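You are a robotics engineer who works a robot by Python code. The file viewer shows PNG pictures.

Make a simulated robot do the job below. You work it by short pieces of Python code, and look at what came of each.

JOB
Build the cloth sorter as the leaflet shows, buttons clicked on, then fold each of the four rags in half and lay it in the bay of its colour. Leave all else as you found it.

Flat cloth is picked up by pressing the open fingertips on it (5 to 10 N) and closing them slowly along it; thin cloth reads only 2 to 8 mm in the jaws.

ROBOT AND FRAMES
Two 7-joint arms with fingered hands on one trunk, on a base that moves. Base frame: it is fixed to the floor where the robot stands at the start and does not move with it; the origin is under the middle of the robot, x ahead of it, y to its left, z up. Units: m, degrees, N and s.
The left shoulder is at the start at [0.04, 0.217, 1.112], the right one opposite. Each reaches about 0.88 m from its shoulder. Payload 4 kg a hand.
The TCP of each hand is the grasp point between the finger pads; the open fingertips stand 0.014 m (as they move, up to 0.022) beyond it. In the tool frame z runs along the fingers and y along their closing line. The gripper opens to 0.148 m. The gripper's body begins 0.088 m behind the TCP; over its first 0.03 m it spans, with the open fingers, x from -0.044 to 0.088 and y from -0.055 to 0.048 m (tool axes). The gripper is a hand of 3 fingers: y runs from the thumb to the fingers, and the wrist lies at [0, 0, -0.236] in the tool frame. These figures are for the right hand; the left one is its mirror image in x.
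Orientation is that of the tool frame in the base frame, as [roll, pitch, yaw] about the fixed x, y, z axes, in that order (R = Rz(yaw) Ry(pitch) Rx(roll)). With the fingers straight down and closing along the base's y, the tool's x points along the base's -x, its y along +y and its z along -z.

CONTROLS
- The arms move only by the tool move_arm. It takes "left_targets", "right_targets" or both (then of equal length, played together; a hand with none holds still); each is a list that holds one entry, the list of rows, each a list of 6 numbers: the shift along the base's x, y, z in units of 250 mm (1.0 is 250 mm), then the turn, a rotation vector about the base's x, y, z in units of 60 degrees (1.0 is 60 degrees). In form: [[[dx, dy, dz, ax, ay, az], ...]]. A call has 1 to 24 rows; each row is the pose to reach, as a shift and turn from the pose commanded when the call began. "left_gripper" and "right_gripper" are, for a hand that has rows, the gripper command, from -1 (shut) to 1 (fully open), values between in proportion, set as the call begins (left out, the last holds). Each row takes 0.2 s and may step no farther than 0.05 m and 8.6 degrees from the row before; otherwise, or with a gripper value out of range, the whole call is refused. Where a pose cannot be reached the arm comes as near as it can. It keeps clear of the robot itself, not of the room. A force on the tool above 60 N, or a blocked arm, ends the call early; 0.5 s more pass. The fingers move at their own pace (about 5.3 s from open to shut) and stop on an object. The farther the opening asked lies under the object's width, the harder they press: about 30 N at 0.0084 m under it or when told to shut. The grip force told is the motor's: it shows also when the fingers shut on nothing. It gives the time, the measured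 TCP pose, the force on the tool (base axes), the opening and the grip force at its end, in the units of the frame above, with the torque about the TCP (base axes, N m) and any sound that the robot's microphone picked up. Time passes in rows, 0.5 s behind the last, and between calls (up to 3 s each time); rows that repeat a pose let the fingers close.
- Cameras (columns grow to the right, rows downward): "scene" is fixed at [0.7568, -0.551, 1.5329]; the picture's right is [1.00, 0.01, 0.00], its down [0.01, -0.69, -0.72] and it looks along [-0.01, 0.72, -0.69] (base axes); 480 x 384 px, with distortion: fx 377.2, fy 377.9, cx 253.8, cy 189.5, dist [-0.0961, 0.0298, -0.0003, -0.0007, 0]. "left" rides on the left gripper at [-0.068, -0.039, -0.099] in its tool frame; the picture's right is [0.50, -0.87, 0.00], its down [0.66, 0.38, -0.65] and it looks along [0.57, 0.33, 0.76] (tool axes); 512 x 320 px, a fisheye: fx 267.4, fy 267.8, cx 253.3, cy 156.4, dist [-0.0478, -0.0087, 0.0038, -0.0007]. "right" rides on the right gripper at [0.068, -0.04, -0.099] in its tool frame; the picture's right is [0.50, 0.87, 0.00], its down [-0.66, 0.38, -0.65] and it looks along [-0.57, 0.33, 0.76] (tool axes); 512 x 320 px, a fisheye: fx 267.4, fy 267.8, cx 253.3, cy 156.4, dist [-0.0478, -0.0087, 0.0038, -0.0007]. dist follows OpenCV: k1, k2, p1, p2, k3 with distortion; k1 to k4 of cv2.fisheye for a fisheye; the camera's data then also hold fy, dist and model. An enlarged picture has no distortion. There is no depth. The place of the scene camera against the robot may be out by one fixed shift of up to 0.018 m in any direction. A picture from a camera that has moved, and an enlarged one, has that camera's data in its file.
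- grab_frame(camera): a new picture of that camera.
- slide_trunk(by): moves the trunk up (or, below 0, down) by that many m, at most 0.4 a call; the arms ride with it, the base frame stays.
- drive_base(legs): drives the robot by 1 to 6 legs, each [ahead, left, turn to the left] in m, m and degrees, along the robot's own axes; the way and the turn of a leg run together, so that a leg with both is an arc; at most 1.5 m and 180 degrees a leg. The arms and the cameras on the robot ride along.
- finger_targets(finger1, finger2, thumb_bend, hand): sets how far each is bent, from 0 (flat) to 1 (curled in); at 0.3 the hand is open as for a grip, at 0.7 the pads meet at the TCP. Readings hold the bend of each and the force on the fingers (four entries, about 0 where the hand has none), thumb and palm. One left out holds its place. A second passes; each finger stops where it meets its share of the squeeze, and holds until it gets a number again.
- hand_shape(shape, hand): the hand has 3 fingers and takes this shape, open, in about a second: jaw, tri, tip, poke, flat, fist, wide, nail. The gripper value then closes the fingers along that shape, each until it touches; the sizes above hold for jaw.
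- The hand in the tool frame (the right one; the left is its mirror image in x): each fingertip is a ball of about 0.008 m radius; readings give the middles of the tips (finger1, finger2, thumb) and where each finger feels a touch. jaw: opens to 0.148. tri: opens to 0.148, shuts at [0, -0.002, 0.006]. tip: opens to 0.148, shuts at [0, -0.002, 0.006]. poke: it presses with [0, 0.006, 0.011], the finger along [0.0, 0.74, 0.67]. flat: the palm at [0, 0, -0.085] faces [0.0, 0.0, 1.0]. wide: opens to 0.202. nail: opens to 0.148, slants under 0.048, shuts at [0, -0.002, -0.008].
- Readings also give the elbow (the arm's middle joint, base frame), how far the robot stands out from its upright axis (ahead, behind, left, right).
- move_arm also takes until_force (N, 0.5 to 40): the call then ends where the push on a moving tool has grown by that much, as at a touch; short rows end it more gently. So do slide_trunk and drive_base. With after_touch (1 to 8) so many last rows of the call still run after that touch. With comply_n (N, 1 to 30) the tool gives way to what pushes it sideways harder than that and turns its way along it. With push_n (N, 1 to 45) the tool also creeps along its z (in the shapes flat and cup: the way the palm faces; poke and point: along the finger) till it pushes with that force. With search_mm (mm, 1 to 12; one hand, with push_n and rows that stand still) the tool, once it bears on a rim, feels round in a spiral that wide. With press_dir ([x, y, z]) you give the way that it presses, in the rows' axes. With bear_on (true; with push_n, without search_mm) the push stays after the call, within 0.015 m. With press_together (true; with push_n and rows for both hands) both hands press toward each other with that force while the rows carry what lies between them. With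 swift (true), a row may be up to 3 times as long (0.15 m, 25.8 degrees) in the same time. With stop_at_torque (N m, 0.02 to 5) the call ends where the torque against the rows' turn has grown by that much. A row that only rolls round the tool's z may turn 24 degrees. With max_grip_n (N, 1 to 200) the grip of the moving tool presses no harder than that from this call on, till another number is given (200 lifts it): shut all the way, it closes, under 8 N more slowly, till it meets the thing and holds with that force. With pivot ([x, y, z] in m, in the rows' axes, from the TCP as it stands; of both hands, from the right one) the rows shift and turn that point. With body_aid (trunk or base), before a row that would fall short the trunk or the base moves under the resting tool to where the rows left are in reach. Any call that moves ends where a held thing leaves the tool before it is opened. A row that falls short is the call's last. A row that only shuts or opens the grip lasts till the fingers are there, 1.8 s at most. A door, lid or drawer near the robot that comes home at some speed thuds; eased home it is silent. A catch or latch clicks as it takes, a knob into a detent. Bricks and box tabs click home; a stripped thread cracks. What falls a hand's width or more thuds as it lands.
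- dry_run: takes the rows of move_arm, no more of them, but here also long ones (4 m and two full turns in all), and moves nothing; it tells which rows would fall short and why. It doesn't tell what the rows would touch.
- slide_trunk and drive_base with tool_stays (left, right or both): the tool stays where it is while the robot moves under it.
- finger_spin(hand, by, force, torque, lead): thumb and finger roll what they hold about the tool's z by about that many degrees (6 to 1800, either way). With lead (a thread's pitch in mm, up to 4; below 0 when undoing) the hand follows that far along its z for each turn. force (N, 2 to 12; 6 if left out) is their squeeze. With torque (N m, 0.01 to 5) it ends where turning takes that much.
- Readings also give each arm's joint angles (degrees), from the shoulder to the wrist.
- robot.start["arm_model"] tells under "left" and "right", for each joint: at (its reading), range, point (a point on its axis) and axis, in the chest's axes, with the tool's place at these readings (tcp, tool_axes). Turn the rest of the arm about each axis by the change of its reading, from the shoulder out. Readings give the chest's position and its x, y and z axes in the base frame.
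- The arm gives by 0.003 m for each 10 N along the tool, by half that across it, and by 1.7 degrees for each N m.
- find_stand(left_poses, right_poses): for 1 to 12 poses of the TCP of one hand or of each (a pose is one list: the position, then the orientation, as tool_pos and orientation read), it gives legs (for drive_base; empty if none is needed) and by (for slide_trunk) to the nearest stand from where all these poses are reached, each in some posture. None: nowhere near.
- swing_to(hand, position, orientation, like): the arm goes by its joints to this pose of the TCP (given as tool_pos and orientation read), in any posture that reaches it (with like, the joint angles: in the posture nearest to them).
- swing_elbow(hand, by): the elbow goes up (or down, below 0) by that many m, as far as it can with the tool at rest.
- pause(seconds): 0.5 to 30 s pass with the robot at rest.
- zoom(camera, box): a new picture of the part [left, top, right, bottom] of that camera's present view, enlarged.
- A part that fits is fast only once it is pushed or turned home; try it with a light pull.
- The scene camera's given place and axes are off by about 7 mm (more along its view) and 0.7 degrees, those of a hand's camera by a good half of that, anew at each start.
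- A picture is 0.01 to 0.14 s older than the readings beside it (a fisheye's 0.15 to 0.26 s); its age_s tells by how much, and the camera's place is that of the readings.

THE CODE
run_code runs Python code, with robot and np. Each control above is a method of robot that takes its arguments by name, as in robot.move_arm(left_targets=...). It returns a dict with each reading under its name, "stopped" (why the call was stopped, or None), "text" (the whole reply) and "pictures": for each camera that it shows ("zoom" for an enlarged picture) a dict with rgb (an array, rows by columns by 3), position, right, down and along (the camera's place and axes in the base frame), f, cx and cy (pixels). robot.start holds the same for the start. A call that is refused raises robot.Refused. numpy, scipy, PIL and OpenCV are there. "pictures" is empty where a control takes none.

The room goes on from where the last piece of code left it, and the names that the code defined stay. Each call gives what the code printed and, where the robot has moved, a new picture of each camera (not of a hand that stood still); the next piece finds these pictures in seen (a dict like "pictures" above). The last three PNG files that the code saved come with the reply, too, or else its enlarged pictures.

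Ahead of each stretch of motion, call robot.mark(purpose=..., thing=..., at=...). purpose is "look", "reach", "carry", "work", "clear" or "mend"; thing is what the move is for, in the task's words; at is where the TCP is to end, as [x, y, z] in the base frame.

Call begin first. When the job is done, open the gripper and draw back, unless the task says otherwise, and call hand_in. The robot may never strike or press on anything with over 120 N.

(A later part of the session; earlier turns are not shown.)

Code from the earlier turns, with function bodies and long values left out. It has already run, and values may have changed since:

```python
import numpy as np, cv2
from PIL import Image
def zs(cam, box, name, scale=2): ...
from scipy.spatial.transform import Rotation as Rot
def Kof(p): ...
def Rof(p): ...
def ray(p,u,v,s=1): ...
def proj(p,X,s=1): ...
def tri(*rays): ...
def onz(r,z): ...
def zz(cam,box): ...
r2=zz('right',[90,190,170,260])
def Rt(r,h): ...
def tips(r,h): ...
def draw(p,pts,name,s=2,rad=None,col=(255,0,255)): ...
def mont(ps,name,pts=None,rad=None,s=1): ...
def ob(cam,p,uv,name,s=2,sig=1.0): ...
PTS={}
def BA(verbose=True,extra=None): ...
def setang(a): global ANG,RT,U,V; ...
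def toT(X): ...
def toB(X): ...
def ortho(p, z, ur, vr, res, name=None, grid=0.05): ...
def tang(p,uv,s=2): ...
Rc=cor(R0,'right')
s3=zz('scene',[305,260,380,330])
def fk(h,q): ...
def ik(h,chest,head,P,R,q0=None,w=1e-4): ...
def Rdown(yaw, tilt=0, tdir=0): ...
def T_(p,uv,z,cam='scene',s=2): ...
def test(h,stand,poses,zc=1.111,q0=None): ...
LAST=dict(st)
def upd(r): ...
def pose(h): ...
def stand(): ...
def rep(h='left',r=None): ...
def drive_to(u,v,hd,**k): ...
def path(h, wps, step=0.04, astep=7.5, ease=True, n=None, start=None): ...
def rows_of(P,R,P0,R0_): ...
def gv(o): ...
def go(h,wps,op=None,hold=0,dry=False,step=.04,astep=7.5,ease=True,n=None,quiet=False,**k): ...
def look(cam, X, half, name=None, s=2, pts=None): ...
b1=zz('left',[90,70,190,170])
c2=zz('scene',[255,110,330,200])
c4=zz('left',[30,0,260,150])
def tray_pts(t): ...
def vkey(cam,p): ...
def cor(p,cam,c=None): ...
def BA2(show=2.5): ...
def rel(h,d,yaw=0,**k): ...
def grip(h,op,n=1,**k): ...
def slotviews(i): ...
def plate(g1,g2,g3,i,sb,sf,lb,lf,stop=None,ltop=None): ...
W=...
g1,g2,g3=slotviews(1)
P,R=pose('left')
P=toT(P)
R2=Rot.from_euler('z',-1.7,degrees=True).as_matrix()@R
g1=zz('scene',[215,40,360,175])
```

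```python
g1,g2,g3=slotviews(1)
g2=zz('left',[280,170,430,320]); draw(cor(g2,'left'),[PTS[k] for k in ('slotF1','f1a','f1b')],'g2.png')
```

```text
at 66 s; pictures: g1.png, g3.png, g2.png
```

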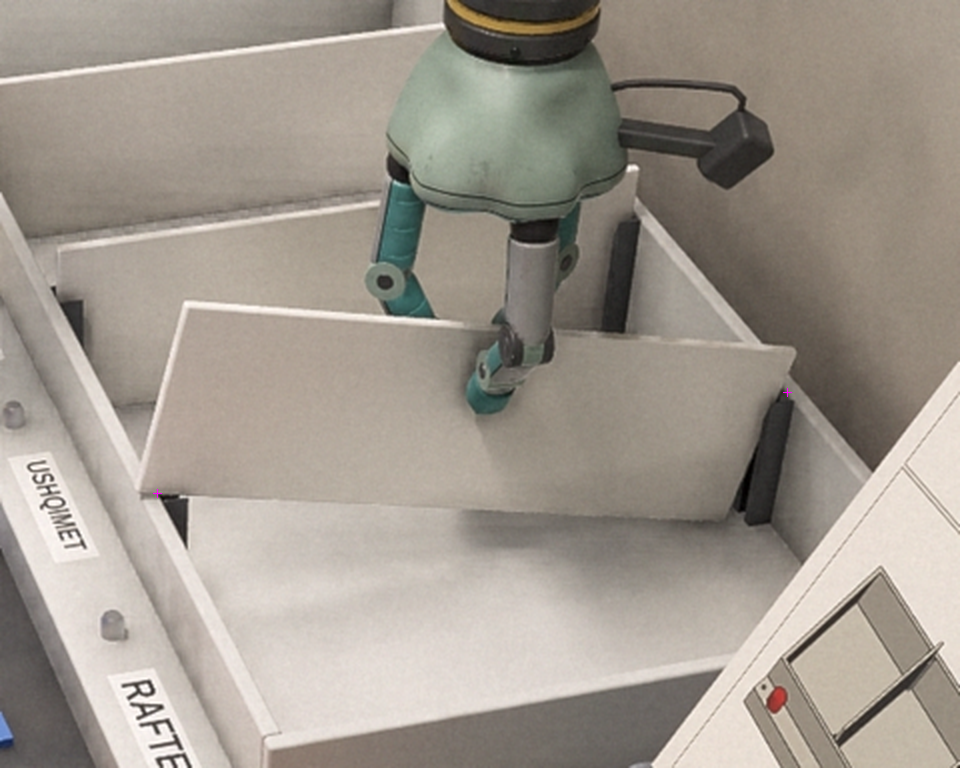

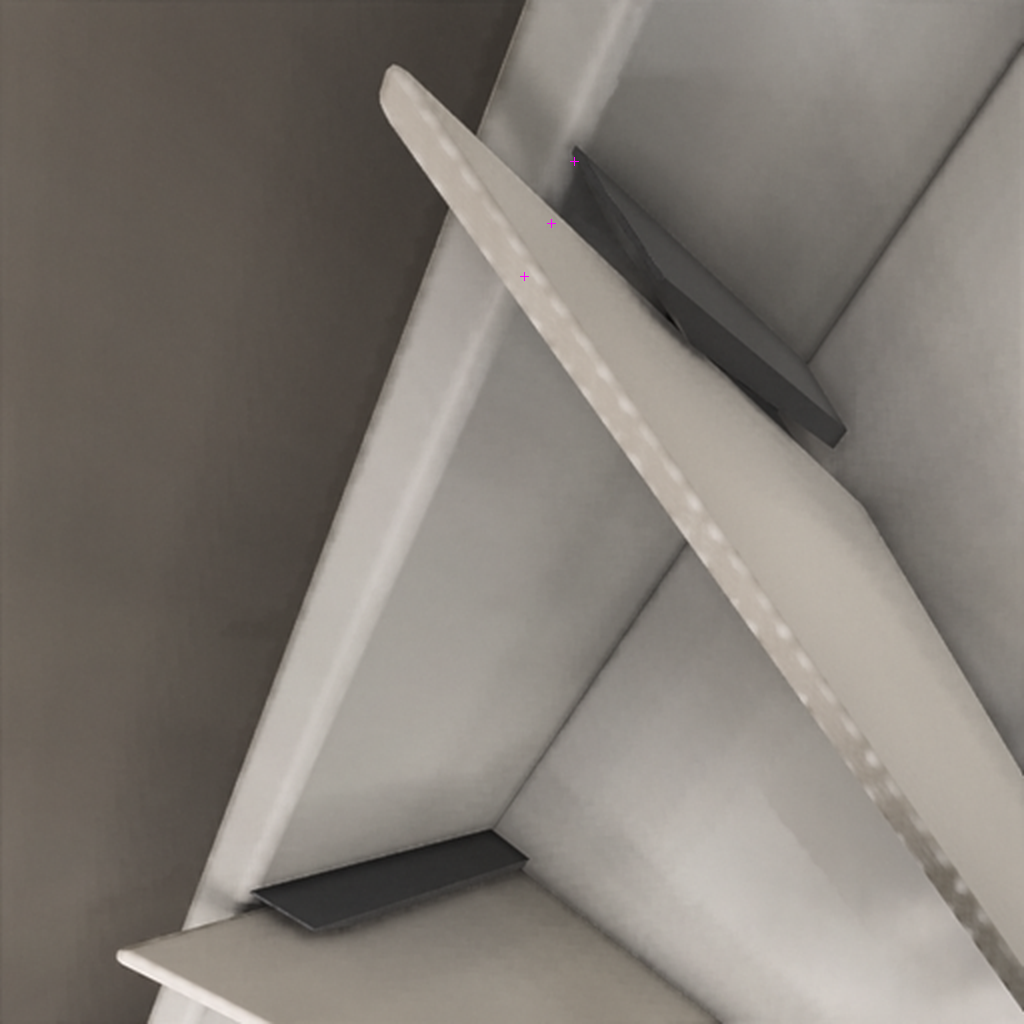

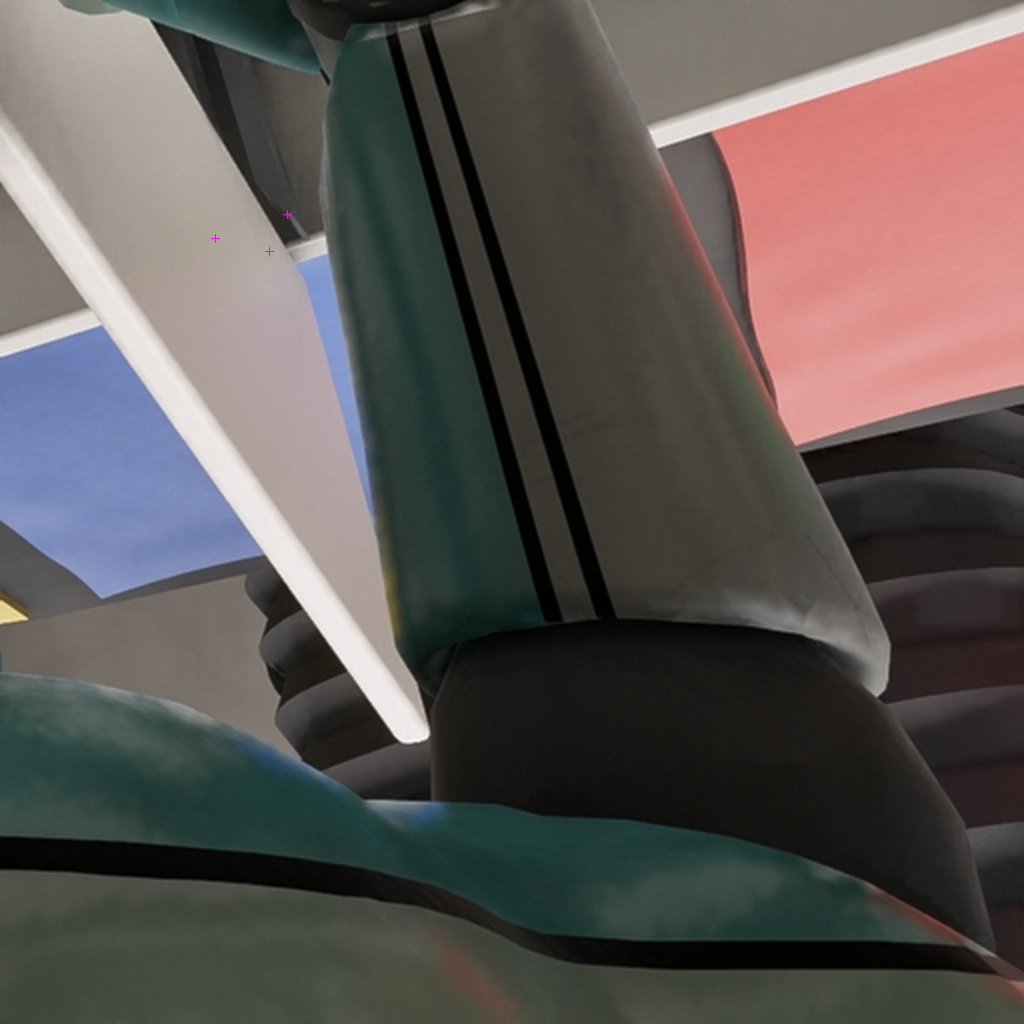

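```python
G=cor(g1,'scene'); Cn={}
for n,a,p,b in (('fb',(141,493),g2,(305,281)),('ft',(188,307),g2,(430,737)),('bb',(727,519),g3,(865,508)),('bt',(796,352),g3,(398,66))):
    X,e=tri(ray(G,*a,2),ray(cor(p,'left'),*b,2)); Cn[n]=toT(X); print(n,Cn[n],e)
for a,b in (('fb','bb'),('ft','bt')):
    d=Cn[b]-Cn[a]; print(np.linalg.norm(d),np.degrees(np.arctan2(d[2],d[0])),np.degrees(np.arctan2(d[1],d[0])))
for a,b in (('fb','ft'),('bb','bt')):
    d=Cn[b]-Cn[a]; print(np.linalg.norm(d),np.degrees(np.arctan2(d[0],d[2])),np.degrees(np.arctan2(d[1],d[2])))
print(toT(PTS['slotF1']),toT(PTS['slotB1']))
```

```text
fb [0.8413 0.1789 0.8937] [0.0001, 0.0001]
ft [0.8602 0.1783 0.9778] [0.0, 0.0]
bb [1.1187 0.18   0.8292] [0.0007, 0.0007]
bt [1.1382 0.1798 0.9122] [0.0002, 0.0002]
0.2847906816865058 -13.092562358460112 0.22238927082978302
0.28560986202202177 -13.270026687405554 0.3164082517758012
0.08622764259160351 12.665647520324484 -0.4323509202979928
0.08533865448849286 13.208884981779109 -0.1216289611027621
[0.8494 0.1827 0.8898] [1.1395 0.1835 0.8898]
at 66 s; pictures: none, as the robot has not moved
```

```python
P,R=pose('left'); P=toT(P); Lp=.286
def plate_pose(th,fb,P=P,R=R,th0=13.1,fb0=Cn['fb'].copy()):
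    Q=Rot.from_rotvec(np.array([0,-1.,0])*np.radians(th0-th)).as_matrix()   # table frame; raises the back end
    return np.array(fb)+Q@(P-fb0), RT@Q@RT.T@R
W=[]
for th,z in ((12,.897),(9,.898),(6,.898),(3,.897),(1.5,.896)):
    t=np.radians(th); zb=z-Lp*np.sin(t); u=1.1372-Lp*np.cos(t)-max(0,.89-zb)*np.tan(t)-.002*(th/13)
    W.append(plate_pose(th,[u,Cn['fb'][1]+.0007,z])); print(th,u,zb,W[-1][0],toT(W[-1][1][:,2]))
robot.mark(purpose='mend',thing='third divider',at=toB(W[-1][0]).tolist())
r=go('left',W,step=.005,astep=1.5,hold=1,until_force=6)
g1,g2,g3=slotviews(1)
g2=zz('left',[280,170,430,320]); draw(cor(g2,'left'),[PTS[k] for k in ('slotF1','f1a','f1b')],'g2.png')
```

```text
12 0.8444523319541379 0.8375372564261209 [0.9963 0.1836 0.9299] [ 0.0142  0.0055 -0.9999]
9 0.847517434162612 0.853259742998494 [0.9974 0.1836 0.9388] [ 0.0665  0.0055 -0.9978]
6 0.8495423890038828 0.8681048595054511 [0.9971 0.1836 0.9466] [ 0.1186  0.0055 -0.9929]
3 0.8507128250380374 0.8820319165145181 [0.9955 0.1836 0.9533] [ 0.1704  0.0055 -0.9854]
1.5 0.8510283076462577 0.8885133927839483 [0.9943 0.1836 0.9561] [ 0.1962  0.0055 -0.9806]
t 68.5 stop None | left T [0.9942 0.1844 0.9556] yaw 87.62 z [ 0.1983  0.0102 -0.9801] F [-0.2  0.1 -1.7] M [-0.02 -0.06 -0.02] open 0.0083 grip 30.1 q [  97.   90.  -82.   84. -143.  121.  -82.]
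   > left_touch: [-, -, [-0.0005, -0.0057, 0.0042]]
at 69 s; pictures: scene, left, g1.png, g3.png, g2.png
```

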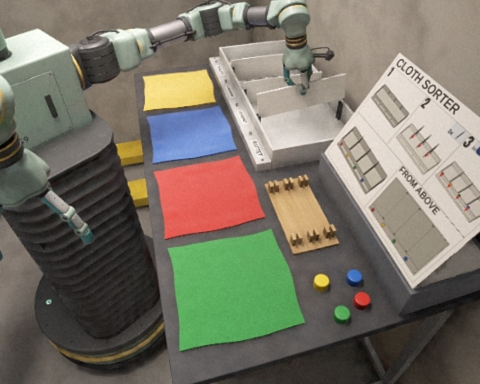

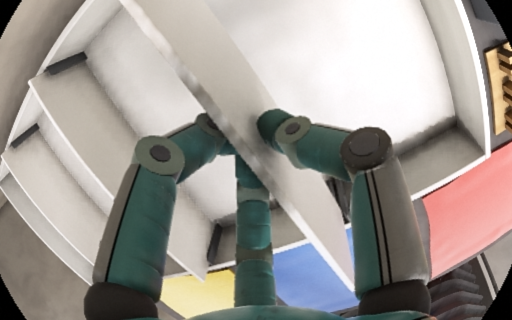

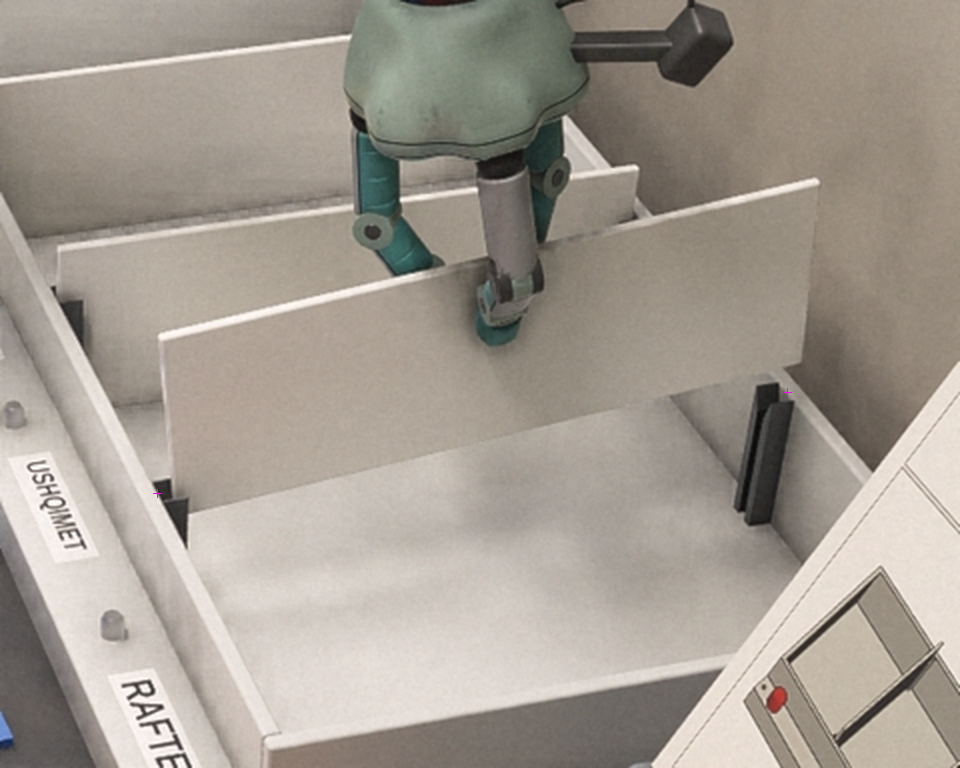

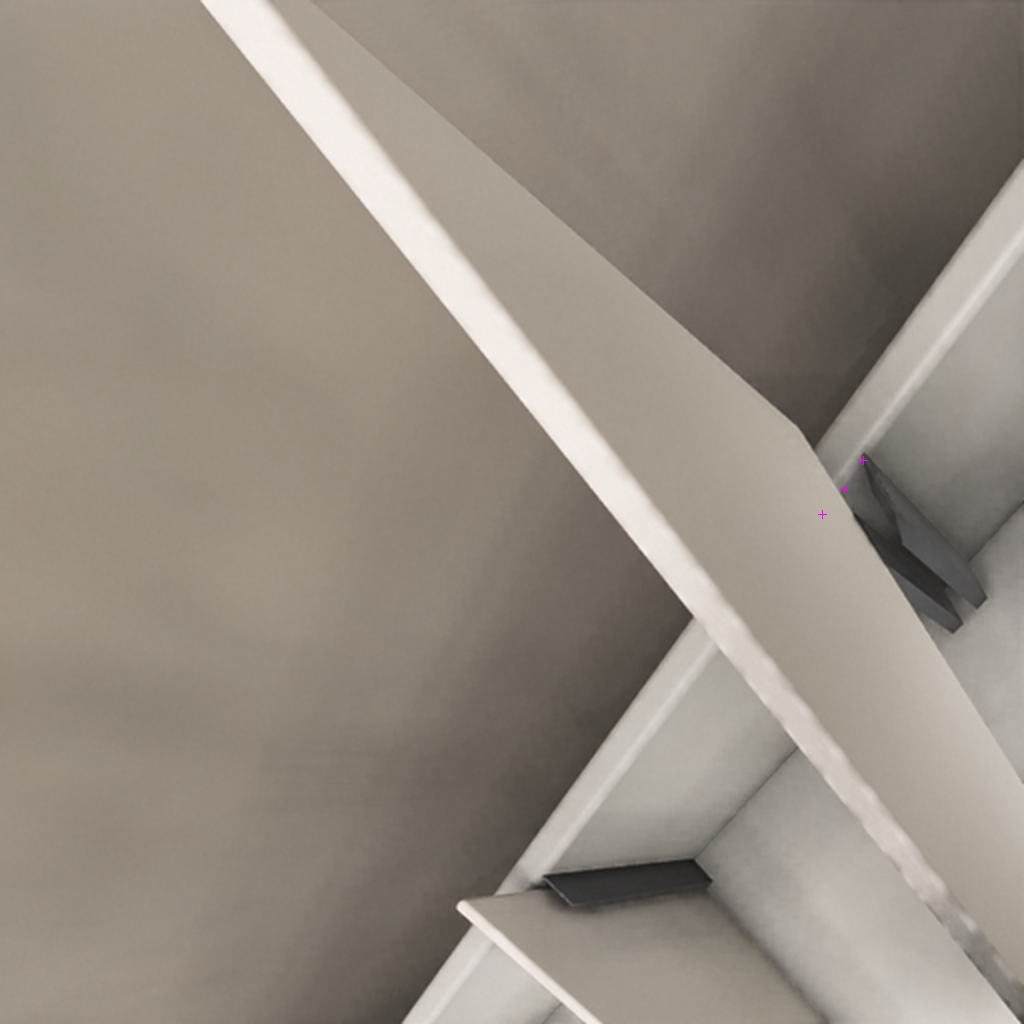

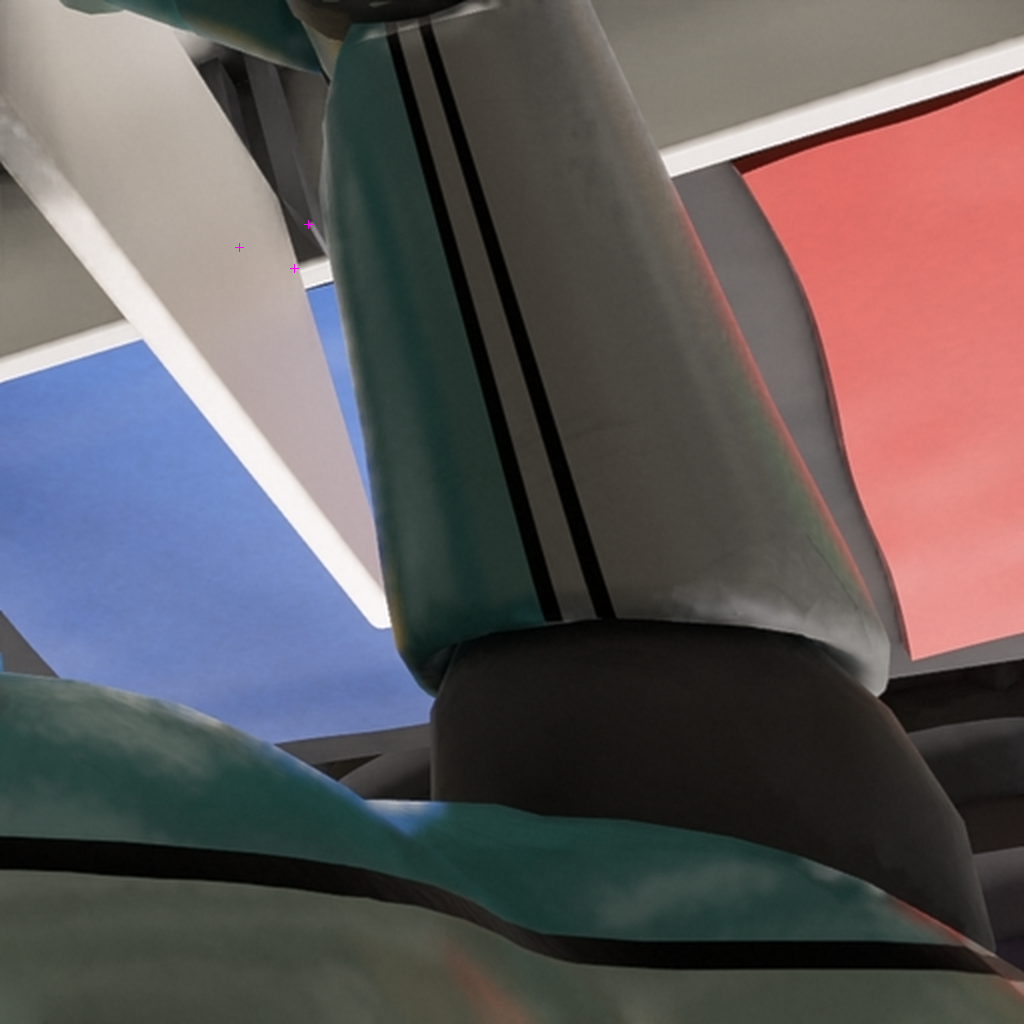

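```python
G=cor(g1,'scene'); Cn={}
for n,a,p,b in (('ft',(163,341),g2,(391,621)),('bb',(802,362),g3,(798,428))):
    X,e=tri(ray(G,*a,2),ray(cor(p,'left'),*b,2)); Cn[n]=toT(X); print(n,Cn[n],e)
def onv(r,v):
    o,d=toT(r[0]),toT(r[1]); return o+d*(v-o[1])/d[1]
Cn['bt']=onv(ray(G,819,184,2),Cn['bb'][1]); print('bt',Cn['bt'])
Cn['fb']=onv(ray(cor(g2,'left'),278,203,2),Cn['ft'][1]); print('fb',Cn['fb'])
d=Cn['bt']-Cn['ft']; print(np.linalg.norm(d),np.degrees(np.arctan2(d[2],d[0])),np.degrees(np.arctan2(d[1],d[0])))
d=Cn['bt']-Cn['bb']; print(np.linalg.norm(d),np.degrees(np.arctan2(d[0],d[2])))
print(onv(ray(G,190,512,2),Cn['ft'][1]))
```

```text
ft [0.8504 0.1809 0.9634] [0.0007, 0.0007]
bb [1.1425 0.1814 0.9054] [0.0003, 0.0003]
bt [1.1343 0.1814 0.9907]
fb [0.857  0.1809 0.8781]
0.2852237702597952 5.474950916746723 0.11609748260479207
0.0856666528253483 -5.513211469071865
[0.8636 0.1809 0.8789]
at 69 s; pictures: none, as the robot has not moved
```

```python
P,R=pose('left'); P=toT(P); fb0=np.array([.8586,.1809,.8781])
fb0=Cn['bb']-.2855*np.array([np.cos(np.radians(5.5)),0,np.sin(np.radians(5.5))]); print(fb0)
def pp(th,fb): return plate_pose(th,fb,P=P,R=R,th0=-5.5,fb0=fb0)
W=[pp(-3.0,[.8522,fb0[1]-.0008,.878])]; print(W[0][0]-P)
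r=go('left',W,n=4,hold=1)
g1,g2,g3=slotviews(1)
g2=zz('left',[280,170,430,320]); draw(cor(g2,'left'),[PTS[k] for k in ('slotF1','f1a','f1b')],'g2.png')
```

```text
[0.8583 0.1814 0.878 ]
[-0.0029 -0.0008 -0.006 ]
t 69.8 stop None | left T [0.991  0.1832 0.9492] yaw 87.49 z [ 0.1585  0.0033 -0.9874] F [-0.  -0.1 -1.1] M [ 0.02 -0.01  0.02] open 0.0083 grip 29.8 q [  96.   89.  -82.   83. -141.  121.  -83.]
   > left_touch: [-, -, [-0.0001, -0.0045, 0.0032]]
at 70 s; pictures: scene, left, g1.png, g3.png, g2.png
```

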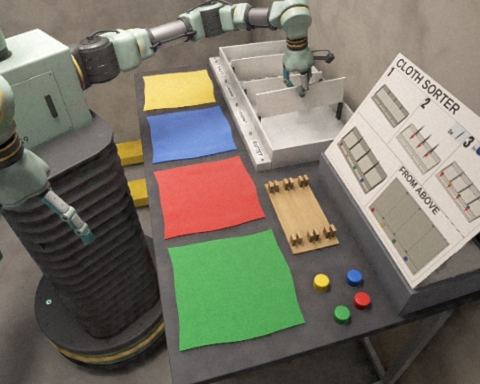

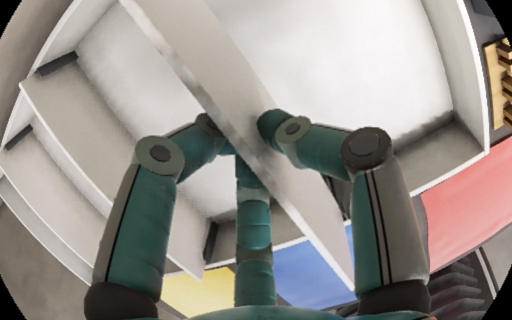

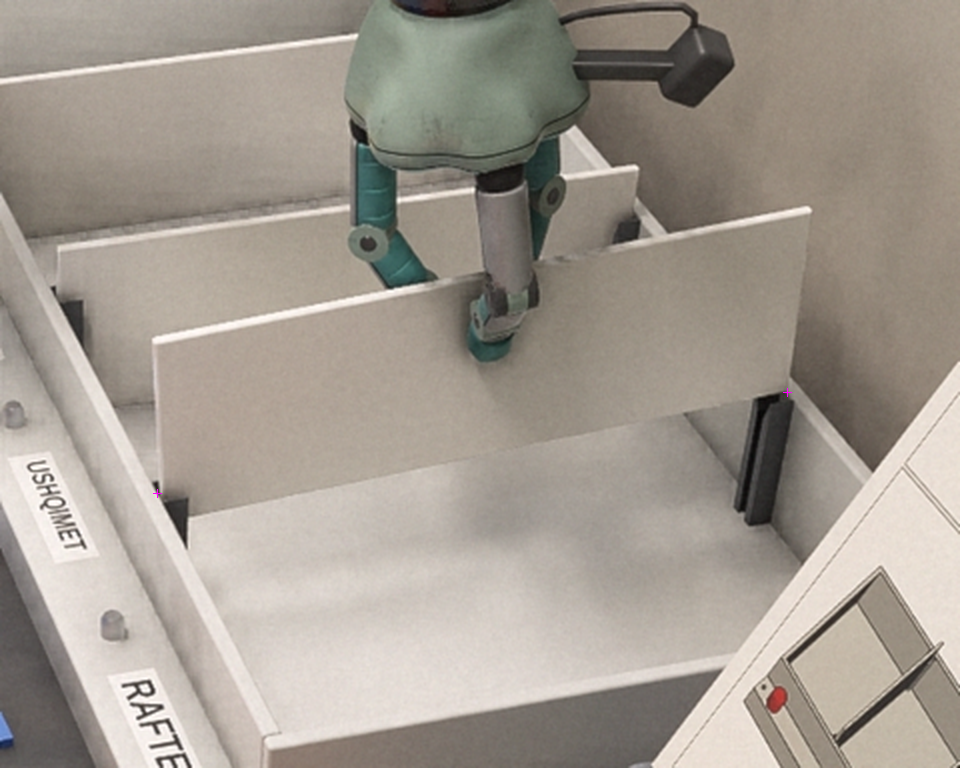

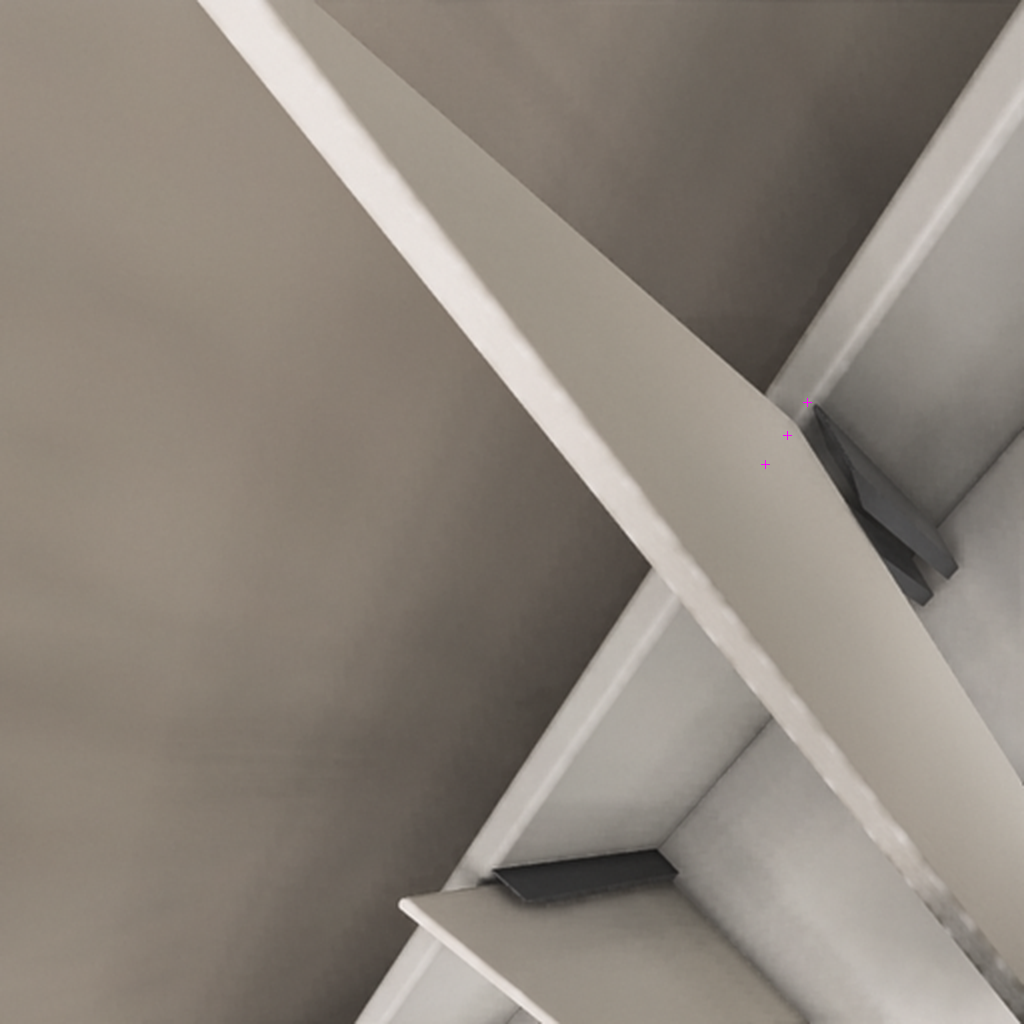

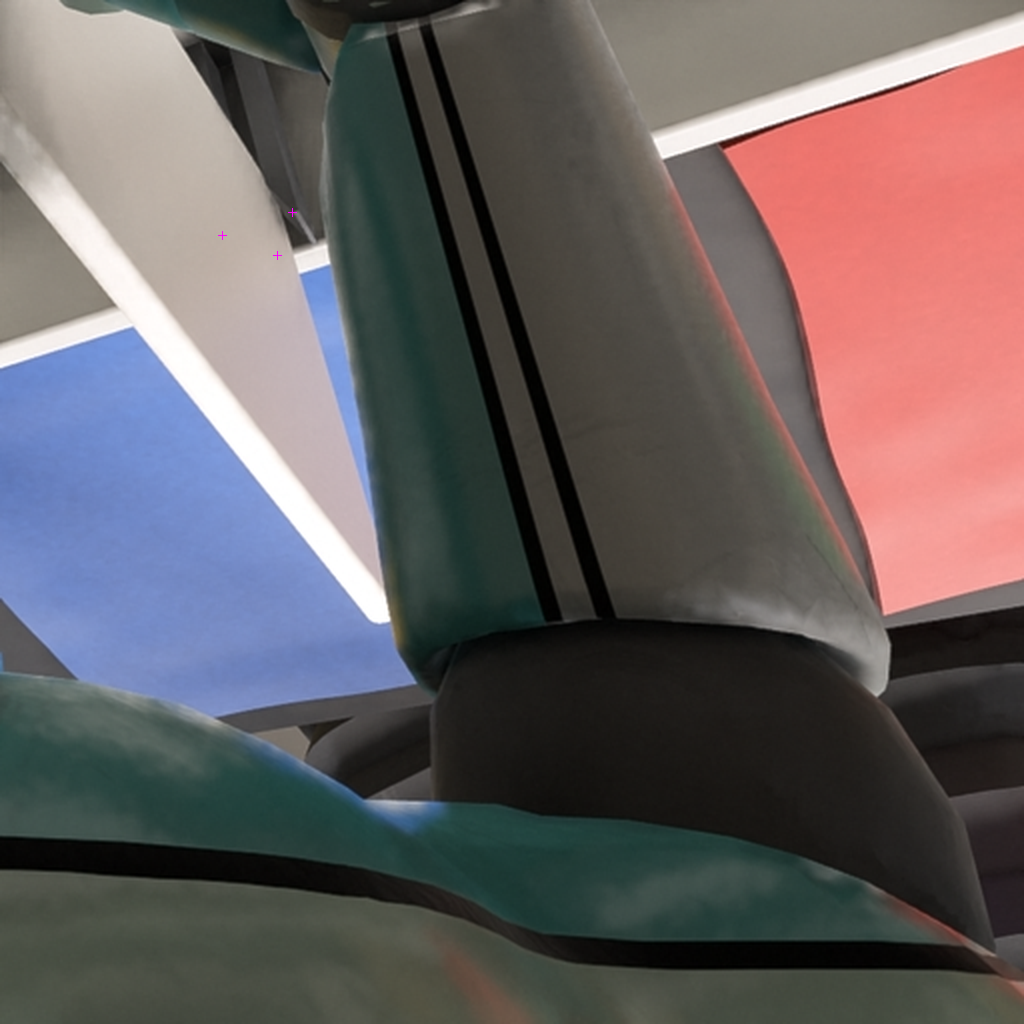

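```python
G=cor(g1,'scene')
bb=toT(tri(ray(G,789,391,2),ray(cor(g3,'left'),798,426,2))[0]); ft=toT(tri(ray(G,157,345,2),ray(cor(g2,'left'),389,617,2))[0]); bt=onv(ray(G,812,212,2),bb[1])
d=bt-ft; th=np.degrees(np.arctan2(d[2],d[0])); print(bb,ft,bt,th)
P,R=pose('left'); P=toT(P); fb0=bb-.2855*np.array([np.cos(np.radians(th)),0,np.sin(np.radians(th))]); print(fb0)
def pp(t,fb): return plate_pose(t,fb,P=P,R=R,th0=-th,fb0=fb0)
W=[pp(-th+.4,fb0+[-.0013,0,0]),pp(-1.3,fb0+[-.0013,0,0]),pp(0,fb0+[-.0007,0,-.002])]
robot.mark(purpose='work',thing='third divider into its slots',at=toB([.992,.183,.892]).tolist())
r=go('left',W,step=.003,astep=.8,ease=False)
g1=zz('scene',[235,70,355,165]); draw(g1,[],'g1.png')
```

```text
[1.1378 0.1797 0.8926] [0.8477 0.1801 0.9624] [1.1325 0.1797 0.9792] 3.3644889258693227
[0.8528 0.1797 0.8759]
t 71.4 stop None | left T [0.9944 0.1829 0.9388] yaw 87.49 z [ 0.1051  0.011  -0.9944] F [-0.1 -0.1 -1.1] M [ 0.01 -0.02  0.02] open 0.0083 grip 30.6 q [  95.   87.  -83.   78. -140.  122.  -86.]
   > left_touch: [-, -, [-0.0004, -0.0045, 0.0037]]
at 71 s; pictures: scene, left, g1.png
```

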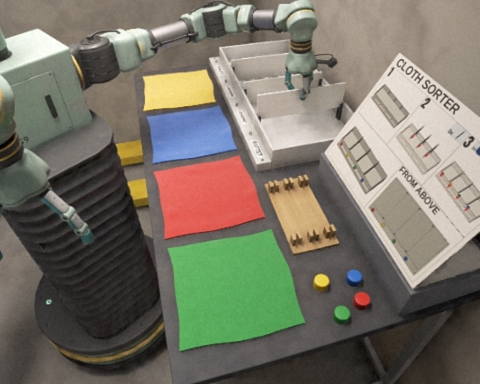

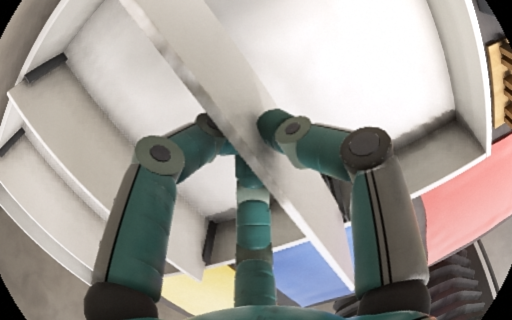

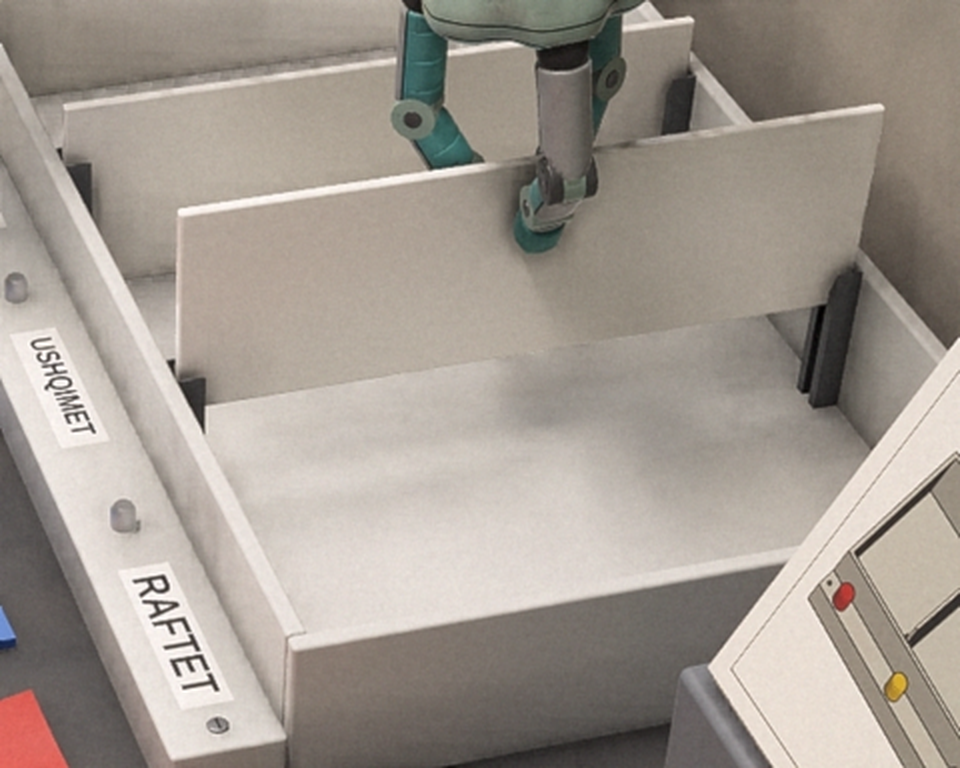

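```python
r=rel('left',[0,0,-.054],n=11,ease=False,until_force=10)
g1=zz('scene',[215,40,360,175]); draw(g1,[],'g1.png')
```

```text
t 74.5 stop stopped in row 11 (left hand): the force on the tool changed by as much as was asked; the commanded pose now lies on the row's line, as far along as the tool got | left T [0.9945 0.1834 0.8917] yaw 87.53 z [ 0.1047  0.0007 -0.9945] F [-0.4  0.1  1.1] M [0.09 0.   0.01] open 0.0083 grip 30.2 q [  88.   89.  -85.   79. -130.  108.  -78.]
   > left_touch: [-, -, [-0.0005, -0.0048, 0.0046]]
   > stopped in row 11 (left hand): the force on the tool changed by as much as was asked; the commanded pose now lies on the row's line, as far along as the tool got
at 74 s; pictures: scene, left, g1.png
```

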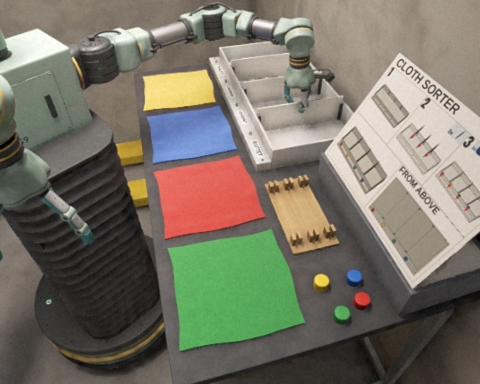

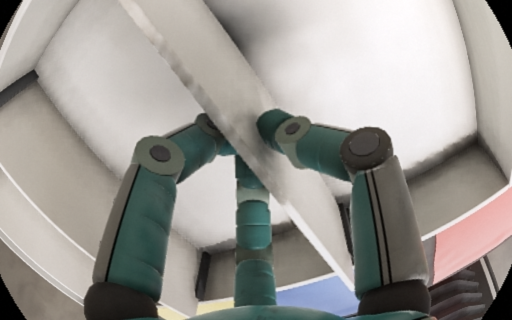

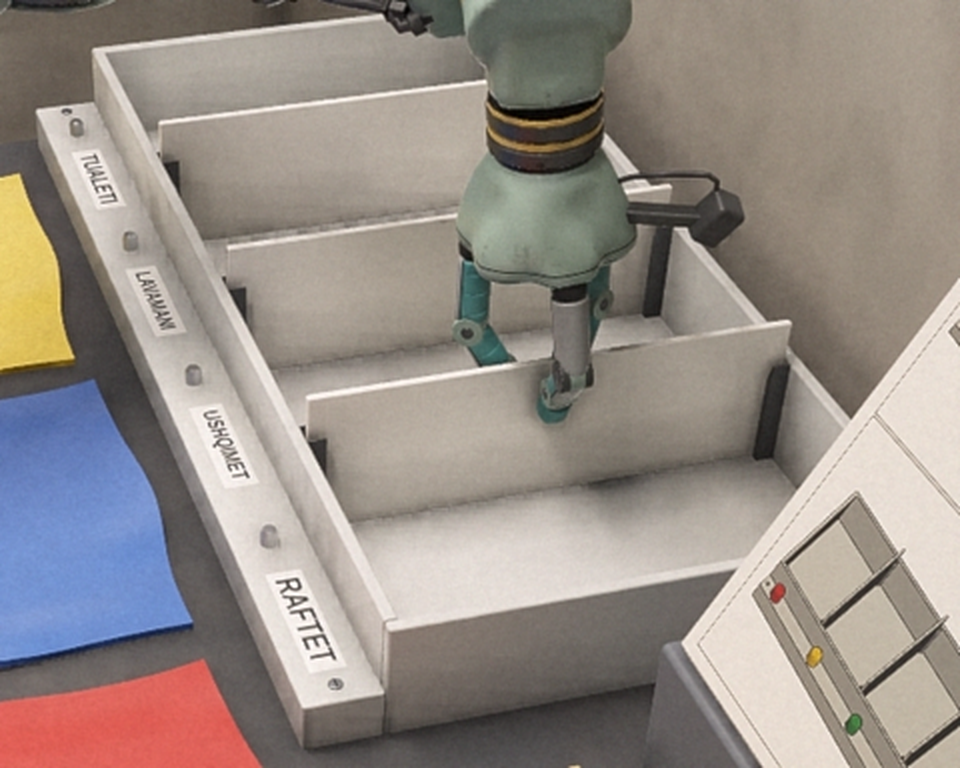

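```python
# finger geometry from the pictures taken over the first divider (opening 0.039)
Pt=toB([0.8178,-0.1717,0.9604]); Rr=Rdown(-.8)
e=np.array([-.866,.5,0]); nn=np.array([-.5,-.866,0])
for n,a,b in (('distal',(538,628),(796,732)),('middle',(583,557),(636,822))):
    X,er=tri(ray(cor(c2,'scene'),*a,2),ray(cor(c4,'left'),*b,2)); x=(X-Pt)@Rr; print(n,x,'radius',x@e,'side',x@nn,er)
for n in ('bG','bR','bY','bB'): print(n,toT(PTS[n]))
for i in (1,2,3,4): print(toT(PTS['peg%d'%i]))
def circ(C,r,n=60): return np.array([np.array(C)+[r*np.cos(t),r*np.sin(t),0] for t in np.linspace(0,2*np.pi,n)])
def drawl(p,lines,name,s=2,cols=None):
    im=np.array(Image.fromarray(p['rgb']).resize((p['rgb'].shape[1]*s,p['rgb'].shape[0]*s),Image.LANCZOS))
    for i,L in enumerate(lines):
        uv=proj(p,L,s); cv2.polylines(im,[np.round(np.clip(uv,-5000,5000)*16).astype(np.int32)],False,(255,0,255) if cols is None else cols[i],1,cv2.LINE_AA,4)
    Image.fromarray(im).save(name)
Ls=[]
for n in ('bG','bR','bY','bB'):
    Ls+=[circ(PTS[n],.014),circ(PTS[n]-[0,0,.002],.016),circ([PTS[n][0],PTS[n][1],.8217],.016)]
drawl(cor(s3,'scene'),Ls,'g1.png'); drawl(cor(r2,'right'),Ls,'g2.png')
Ls=[]
for i in (1,2,3,4):
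    X=PTS['peg%d'%i]; Ls+=[circ(X,.003),circ([X[0],X[1],.8497],.0047)]
drawl(cor(b1,'left'),Ls,'g3.png')
```

```text
distal [-0.0415  0.0139 -0.0109] radius 0.04289552392714702 side 0.008718136824457825 [0.0001, 0.0001]
middle [-0.0511  0.019  -0.0425] radius 0.05373695968151124 side 0.009118223026588424 [0.0004, 0.0004]
bG [ 0.841  -0.4628  0.8401]
bR [ 0.8949 -0.4466  0.8399]
bY [ 0.831  -0.3815  0.8404]
bB [ 0.9046 -0.3913  0.8397]
[0.8191 0.1441 0.8596]
[0.8186 0.3117 0.8596]
[0.8182 0.4793 0.8596]
[0.8177 0.6469 0.8596]
at 74 s; pictures: g1.png, g2.png, g3.png
```

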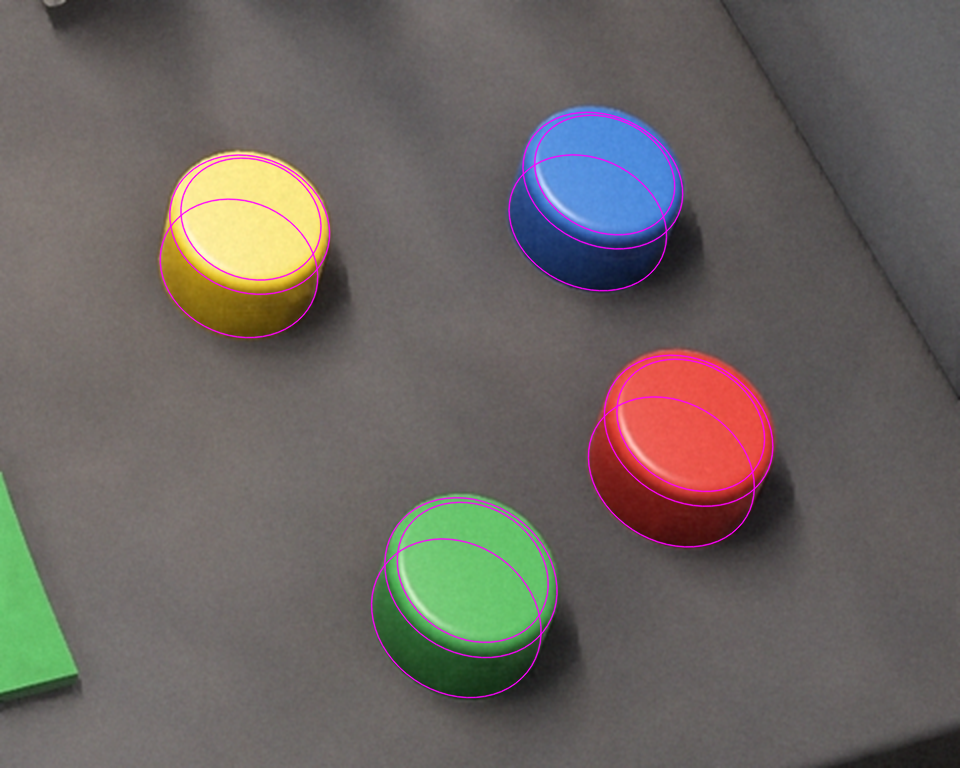

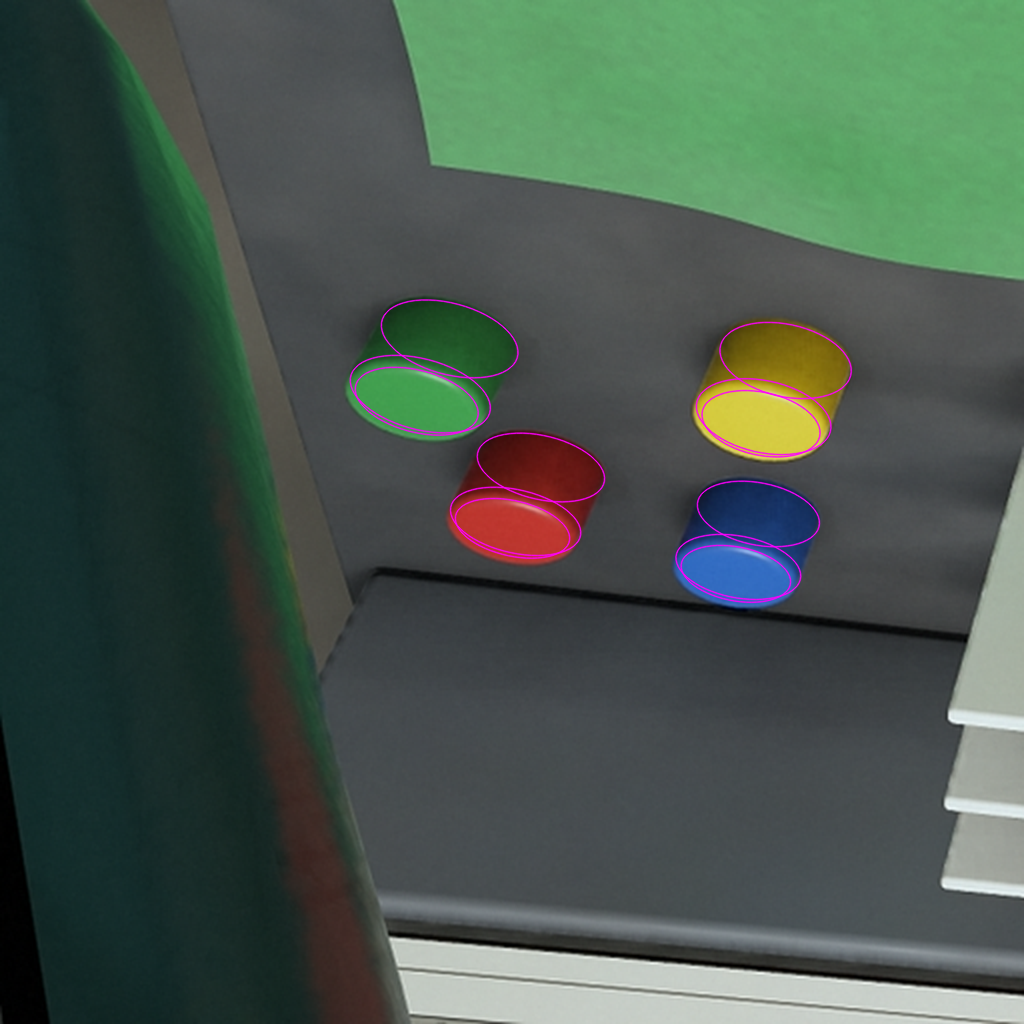

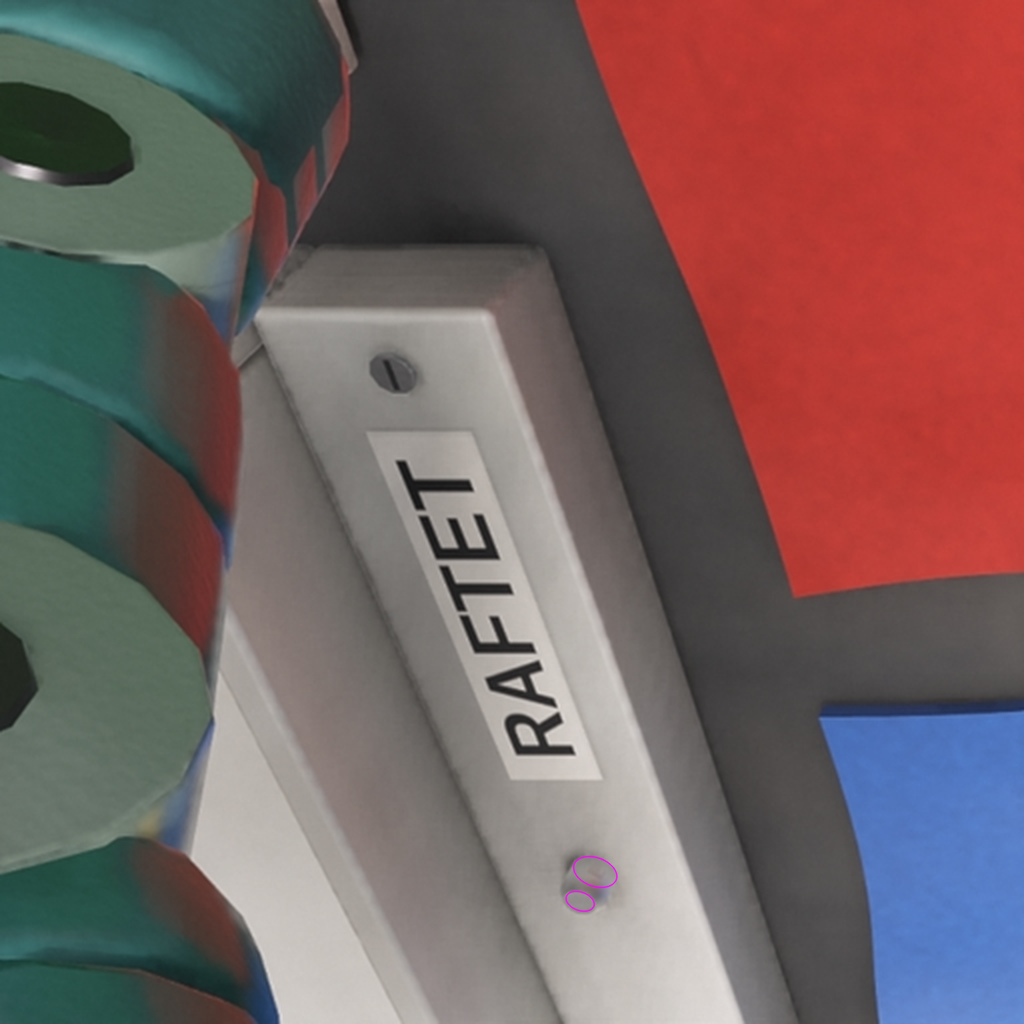

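```python
def onplane_tool(r,Pt,Rr,n,d):
    o=(r[0]-Pt)@Rr; dd=r[1]@Rr; return o+dd*(d-o@n)/(dd@n)
for n,a in (('thumb distal',(306,565)),('thumb middle',(238,493))): print(n,onplane_tool(ray(cor(c2,'scene'),*a,2),Pt,Rr,np.array([1.,0,0]),-.009))
q0=LAST['left_joint angles']
for sd in [(0.22,-0.10,-60),(0.235,-0.08,-70),(0.25,-0.06,-78)]:
    poses=[(list(toT(PTS[n])[:2])+[.84],Rdown(60)) for n in ('bB','bG','bY','bR')]+[(list(toT(PTS['peg%d'%i])[:2]-[.01,0])+[z],Rdown(120)) for i,z in ((1,.88),(2,.88),(3,.93),(3,.87))]
    o=test('left',sd,poses,zc=1.111,q0=q0); print(sd,[ (round(q[3]),round(e*1000)) for q,e in o], np.round(o[0][0]),np.round(o[-1][0]))
x1=zz('right',[0,0,240,240]); draw(x1,[],'g1.png'); 
x2=zz('scene',[0,90,200,384]); draw(x2,[],'g2.png')
print(toT(tri(ray(Rc,148,68,2),ray(cor(seen['right'] if 'right' in seen else robot.grab_frame(camera='right')['pictures']['right'],'right'),80,37,1))[0]))
```

```text
thumb distal [-0.009  -0.0388 -0.0163]
thumb middle [-0.009  -0.0579 -0.0456]
(0.22, -0.1, -60) [(52, 0), (51, 0), (77, 0), (33, 0), (111, 0), (88, 0), (33, 0), (35, 0)] [  84.   45.  -86.   52. -127.  106.  -87.] [  89.  128.  -93.   35. -121.  107. -127.]
(0.235, -0.08, -70) [(65, 0), (65, 0), (86, 0), (53, 0), (115, 0), (90, 0), (35, 0), (36, 0)] [  83.   60.  -85.   65. -126.  106.  -79.] [  73.  136. -131.   36.  -64.   87. -128.]
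(0.25, -0.06, -78) [(73, 0), (72, 0), (92, 0), (62, 0), (118, 0), (91, 0), (36, 0), (38, 0)] [  81.   71.  -85.   73. -125.  105.  -73.] [  72.  144. -144.   38.  -50.   83. -132.]
[ 0.2897 -0.2094  1.2238]
at 74 s; pictures: g1.png, g2.png
```

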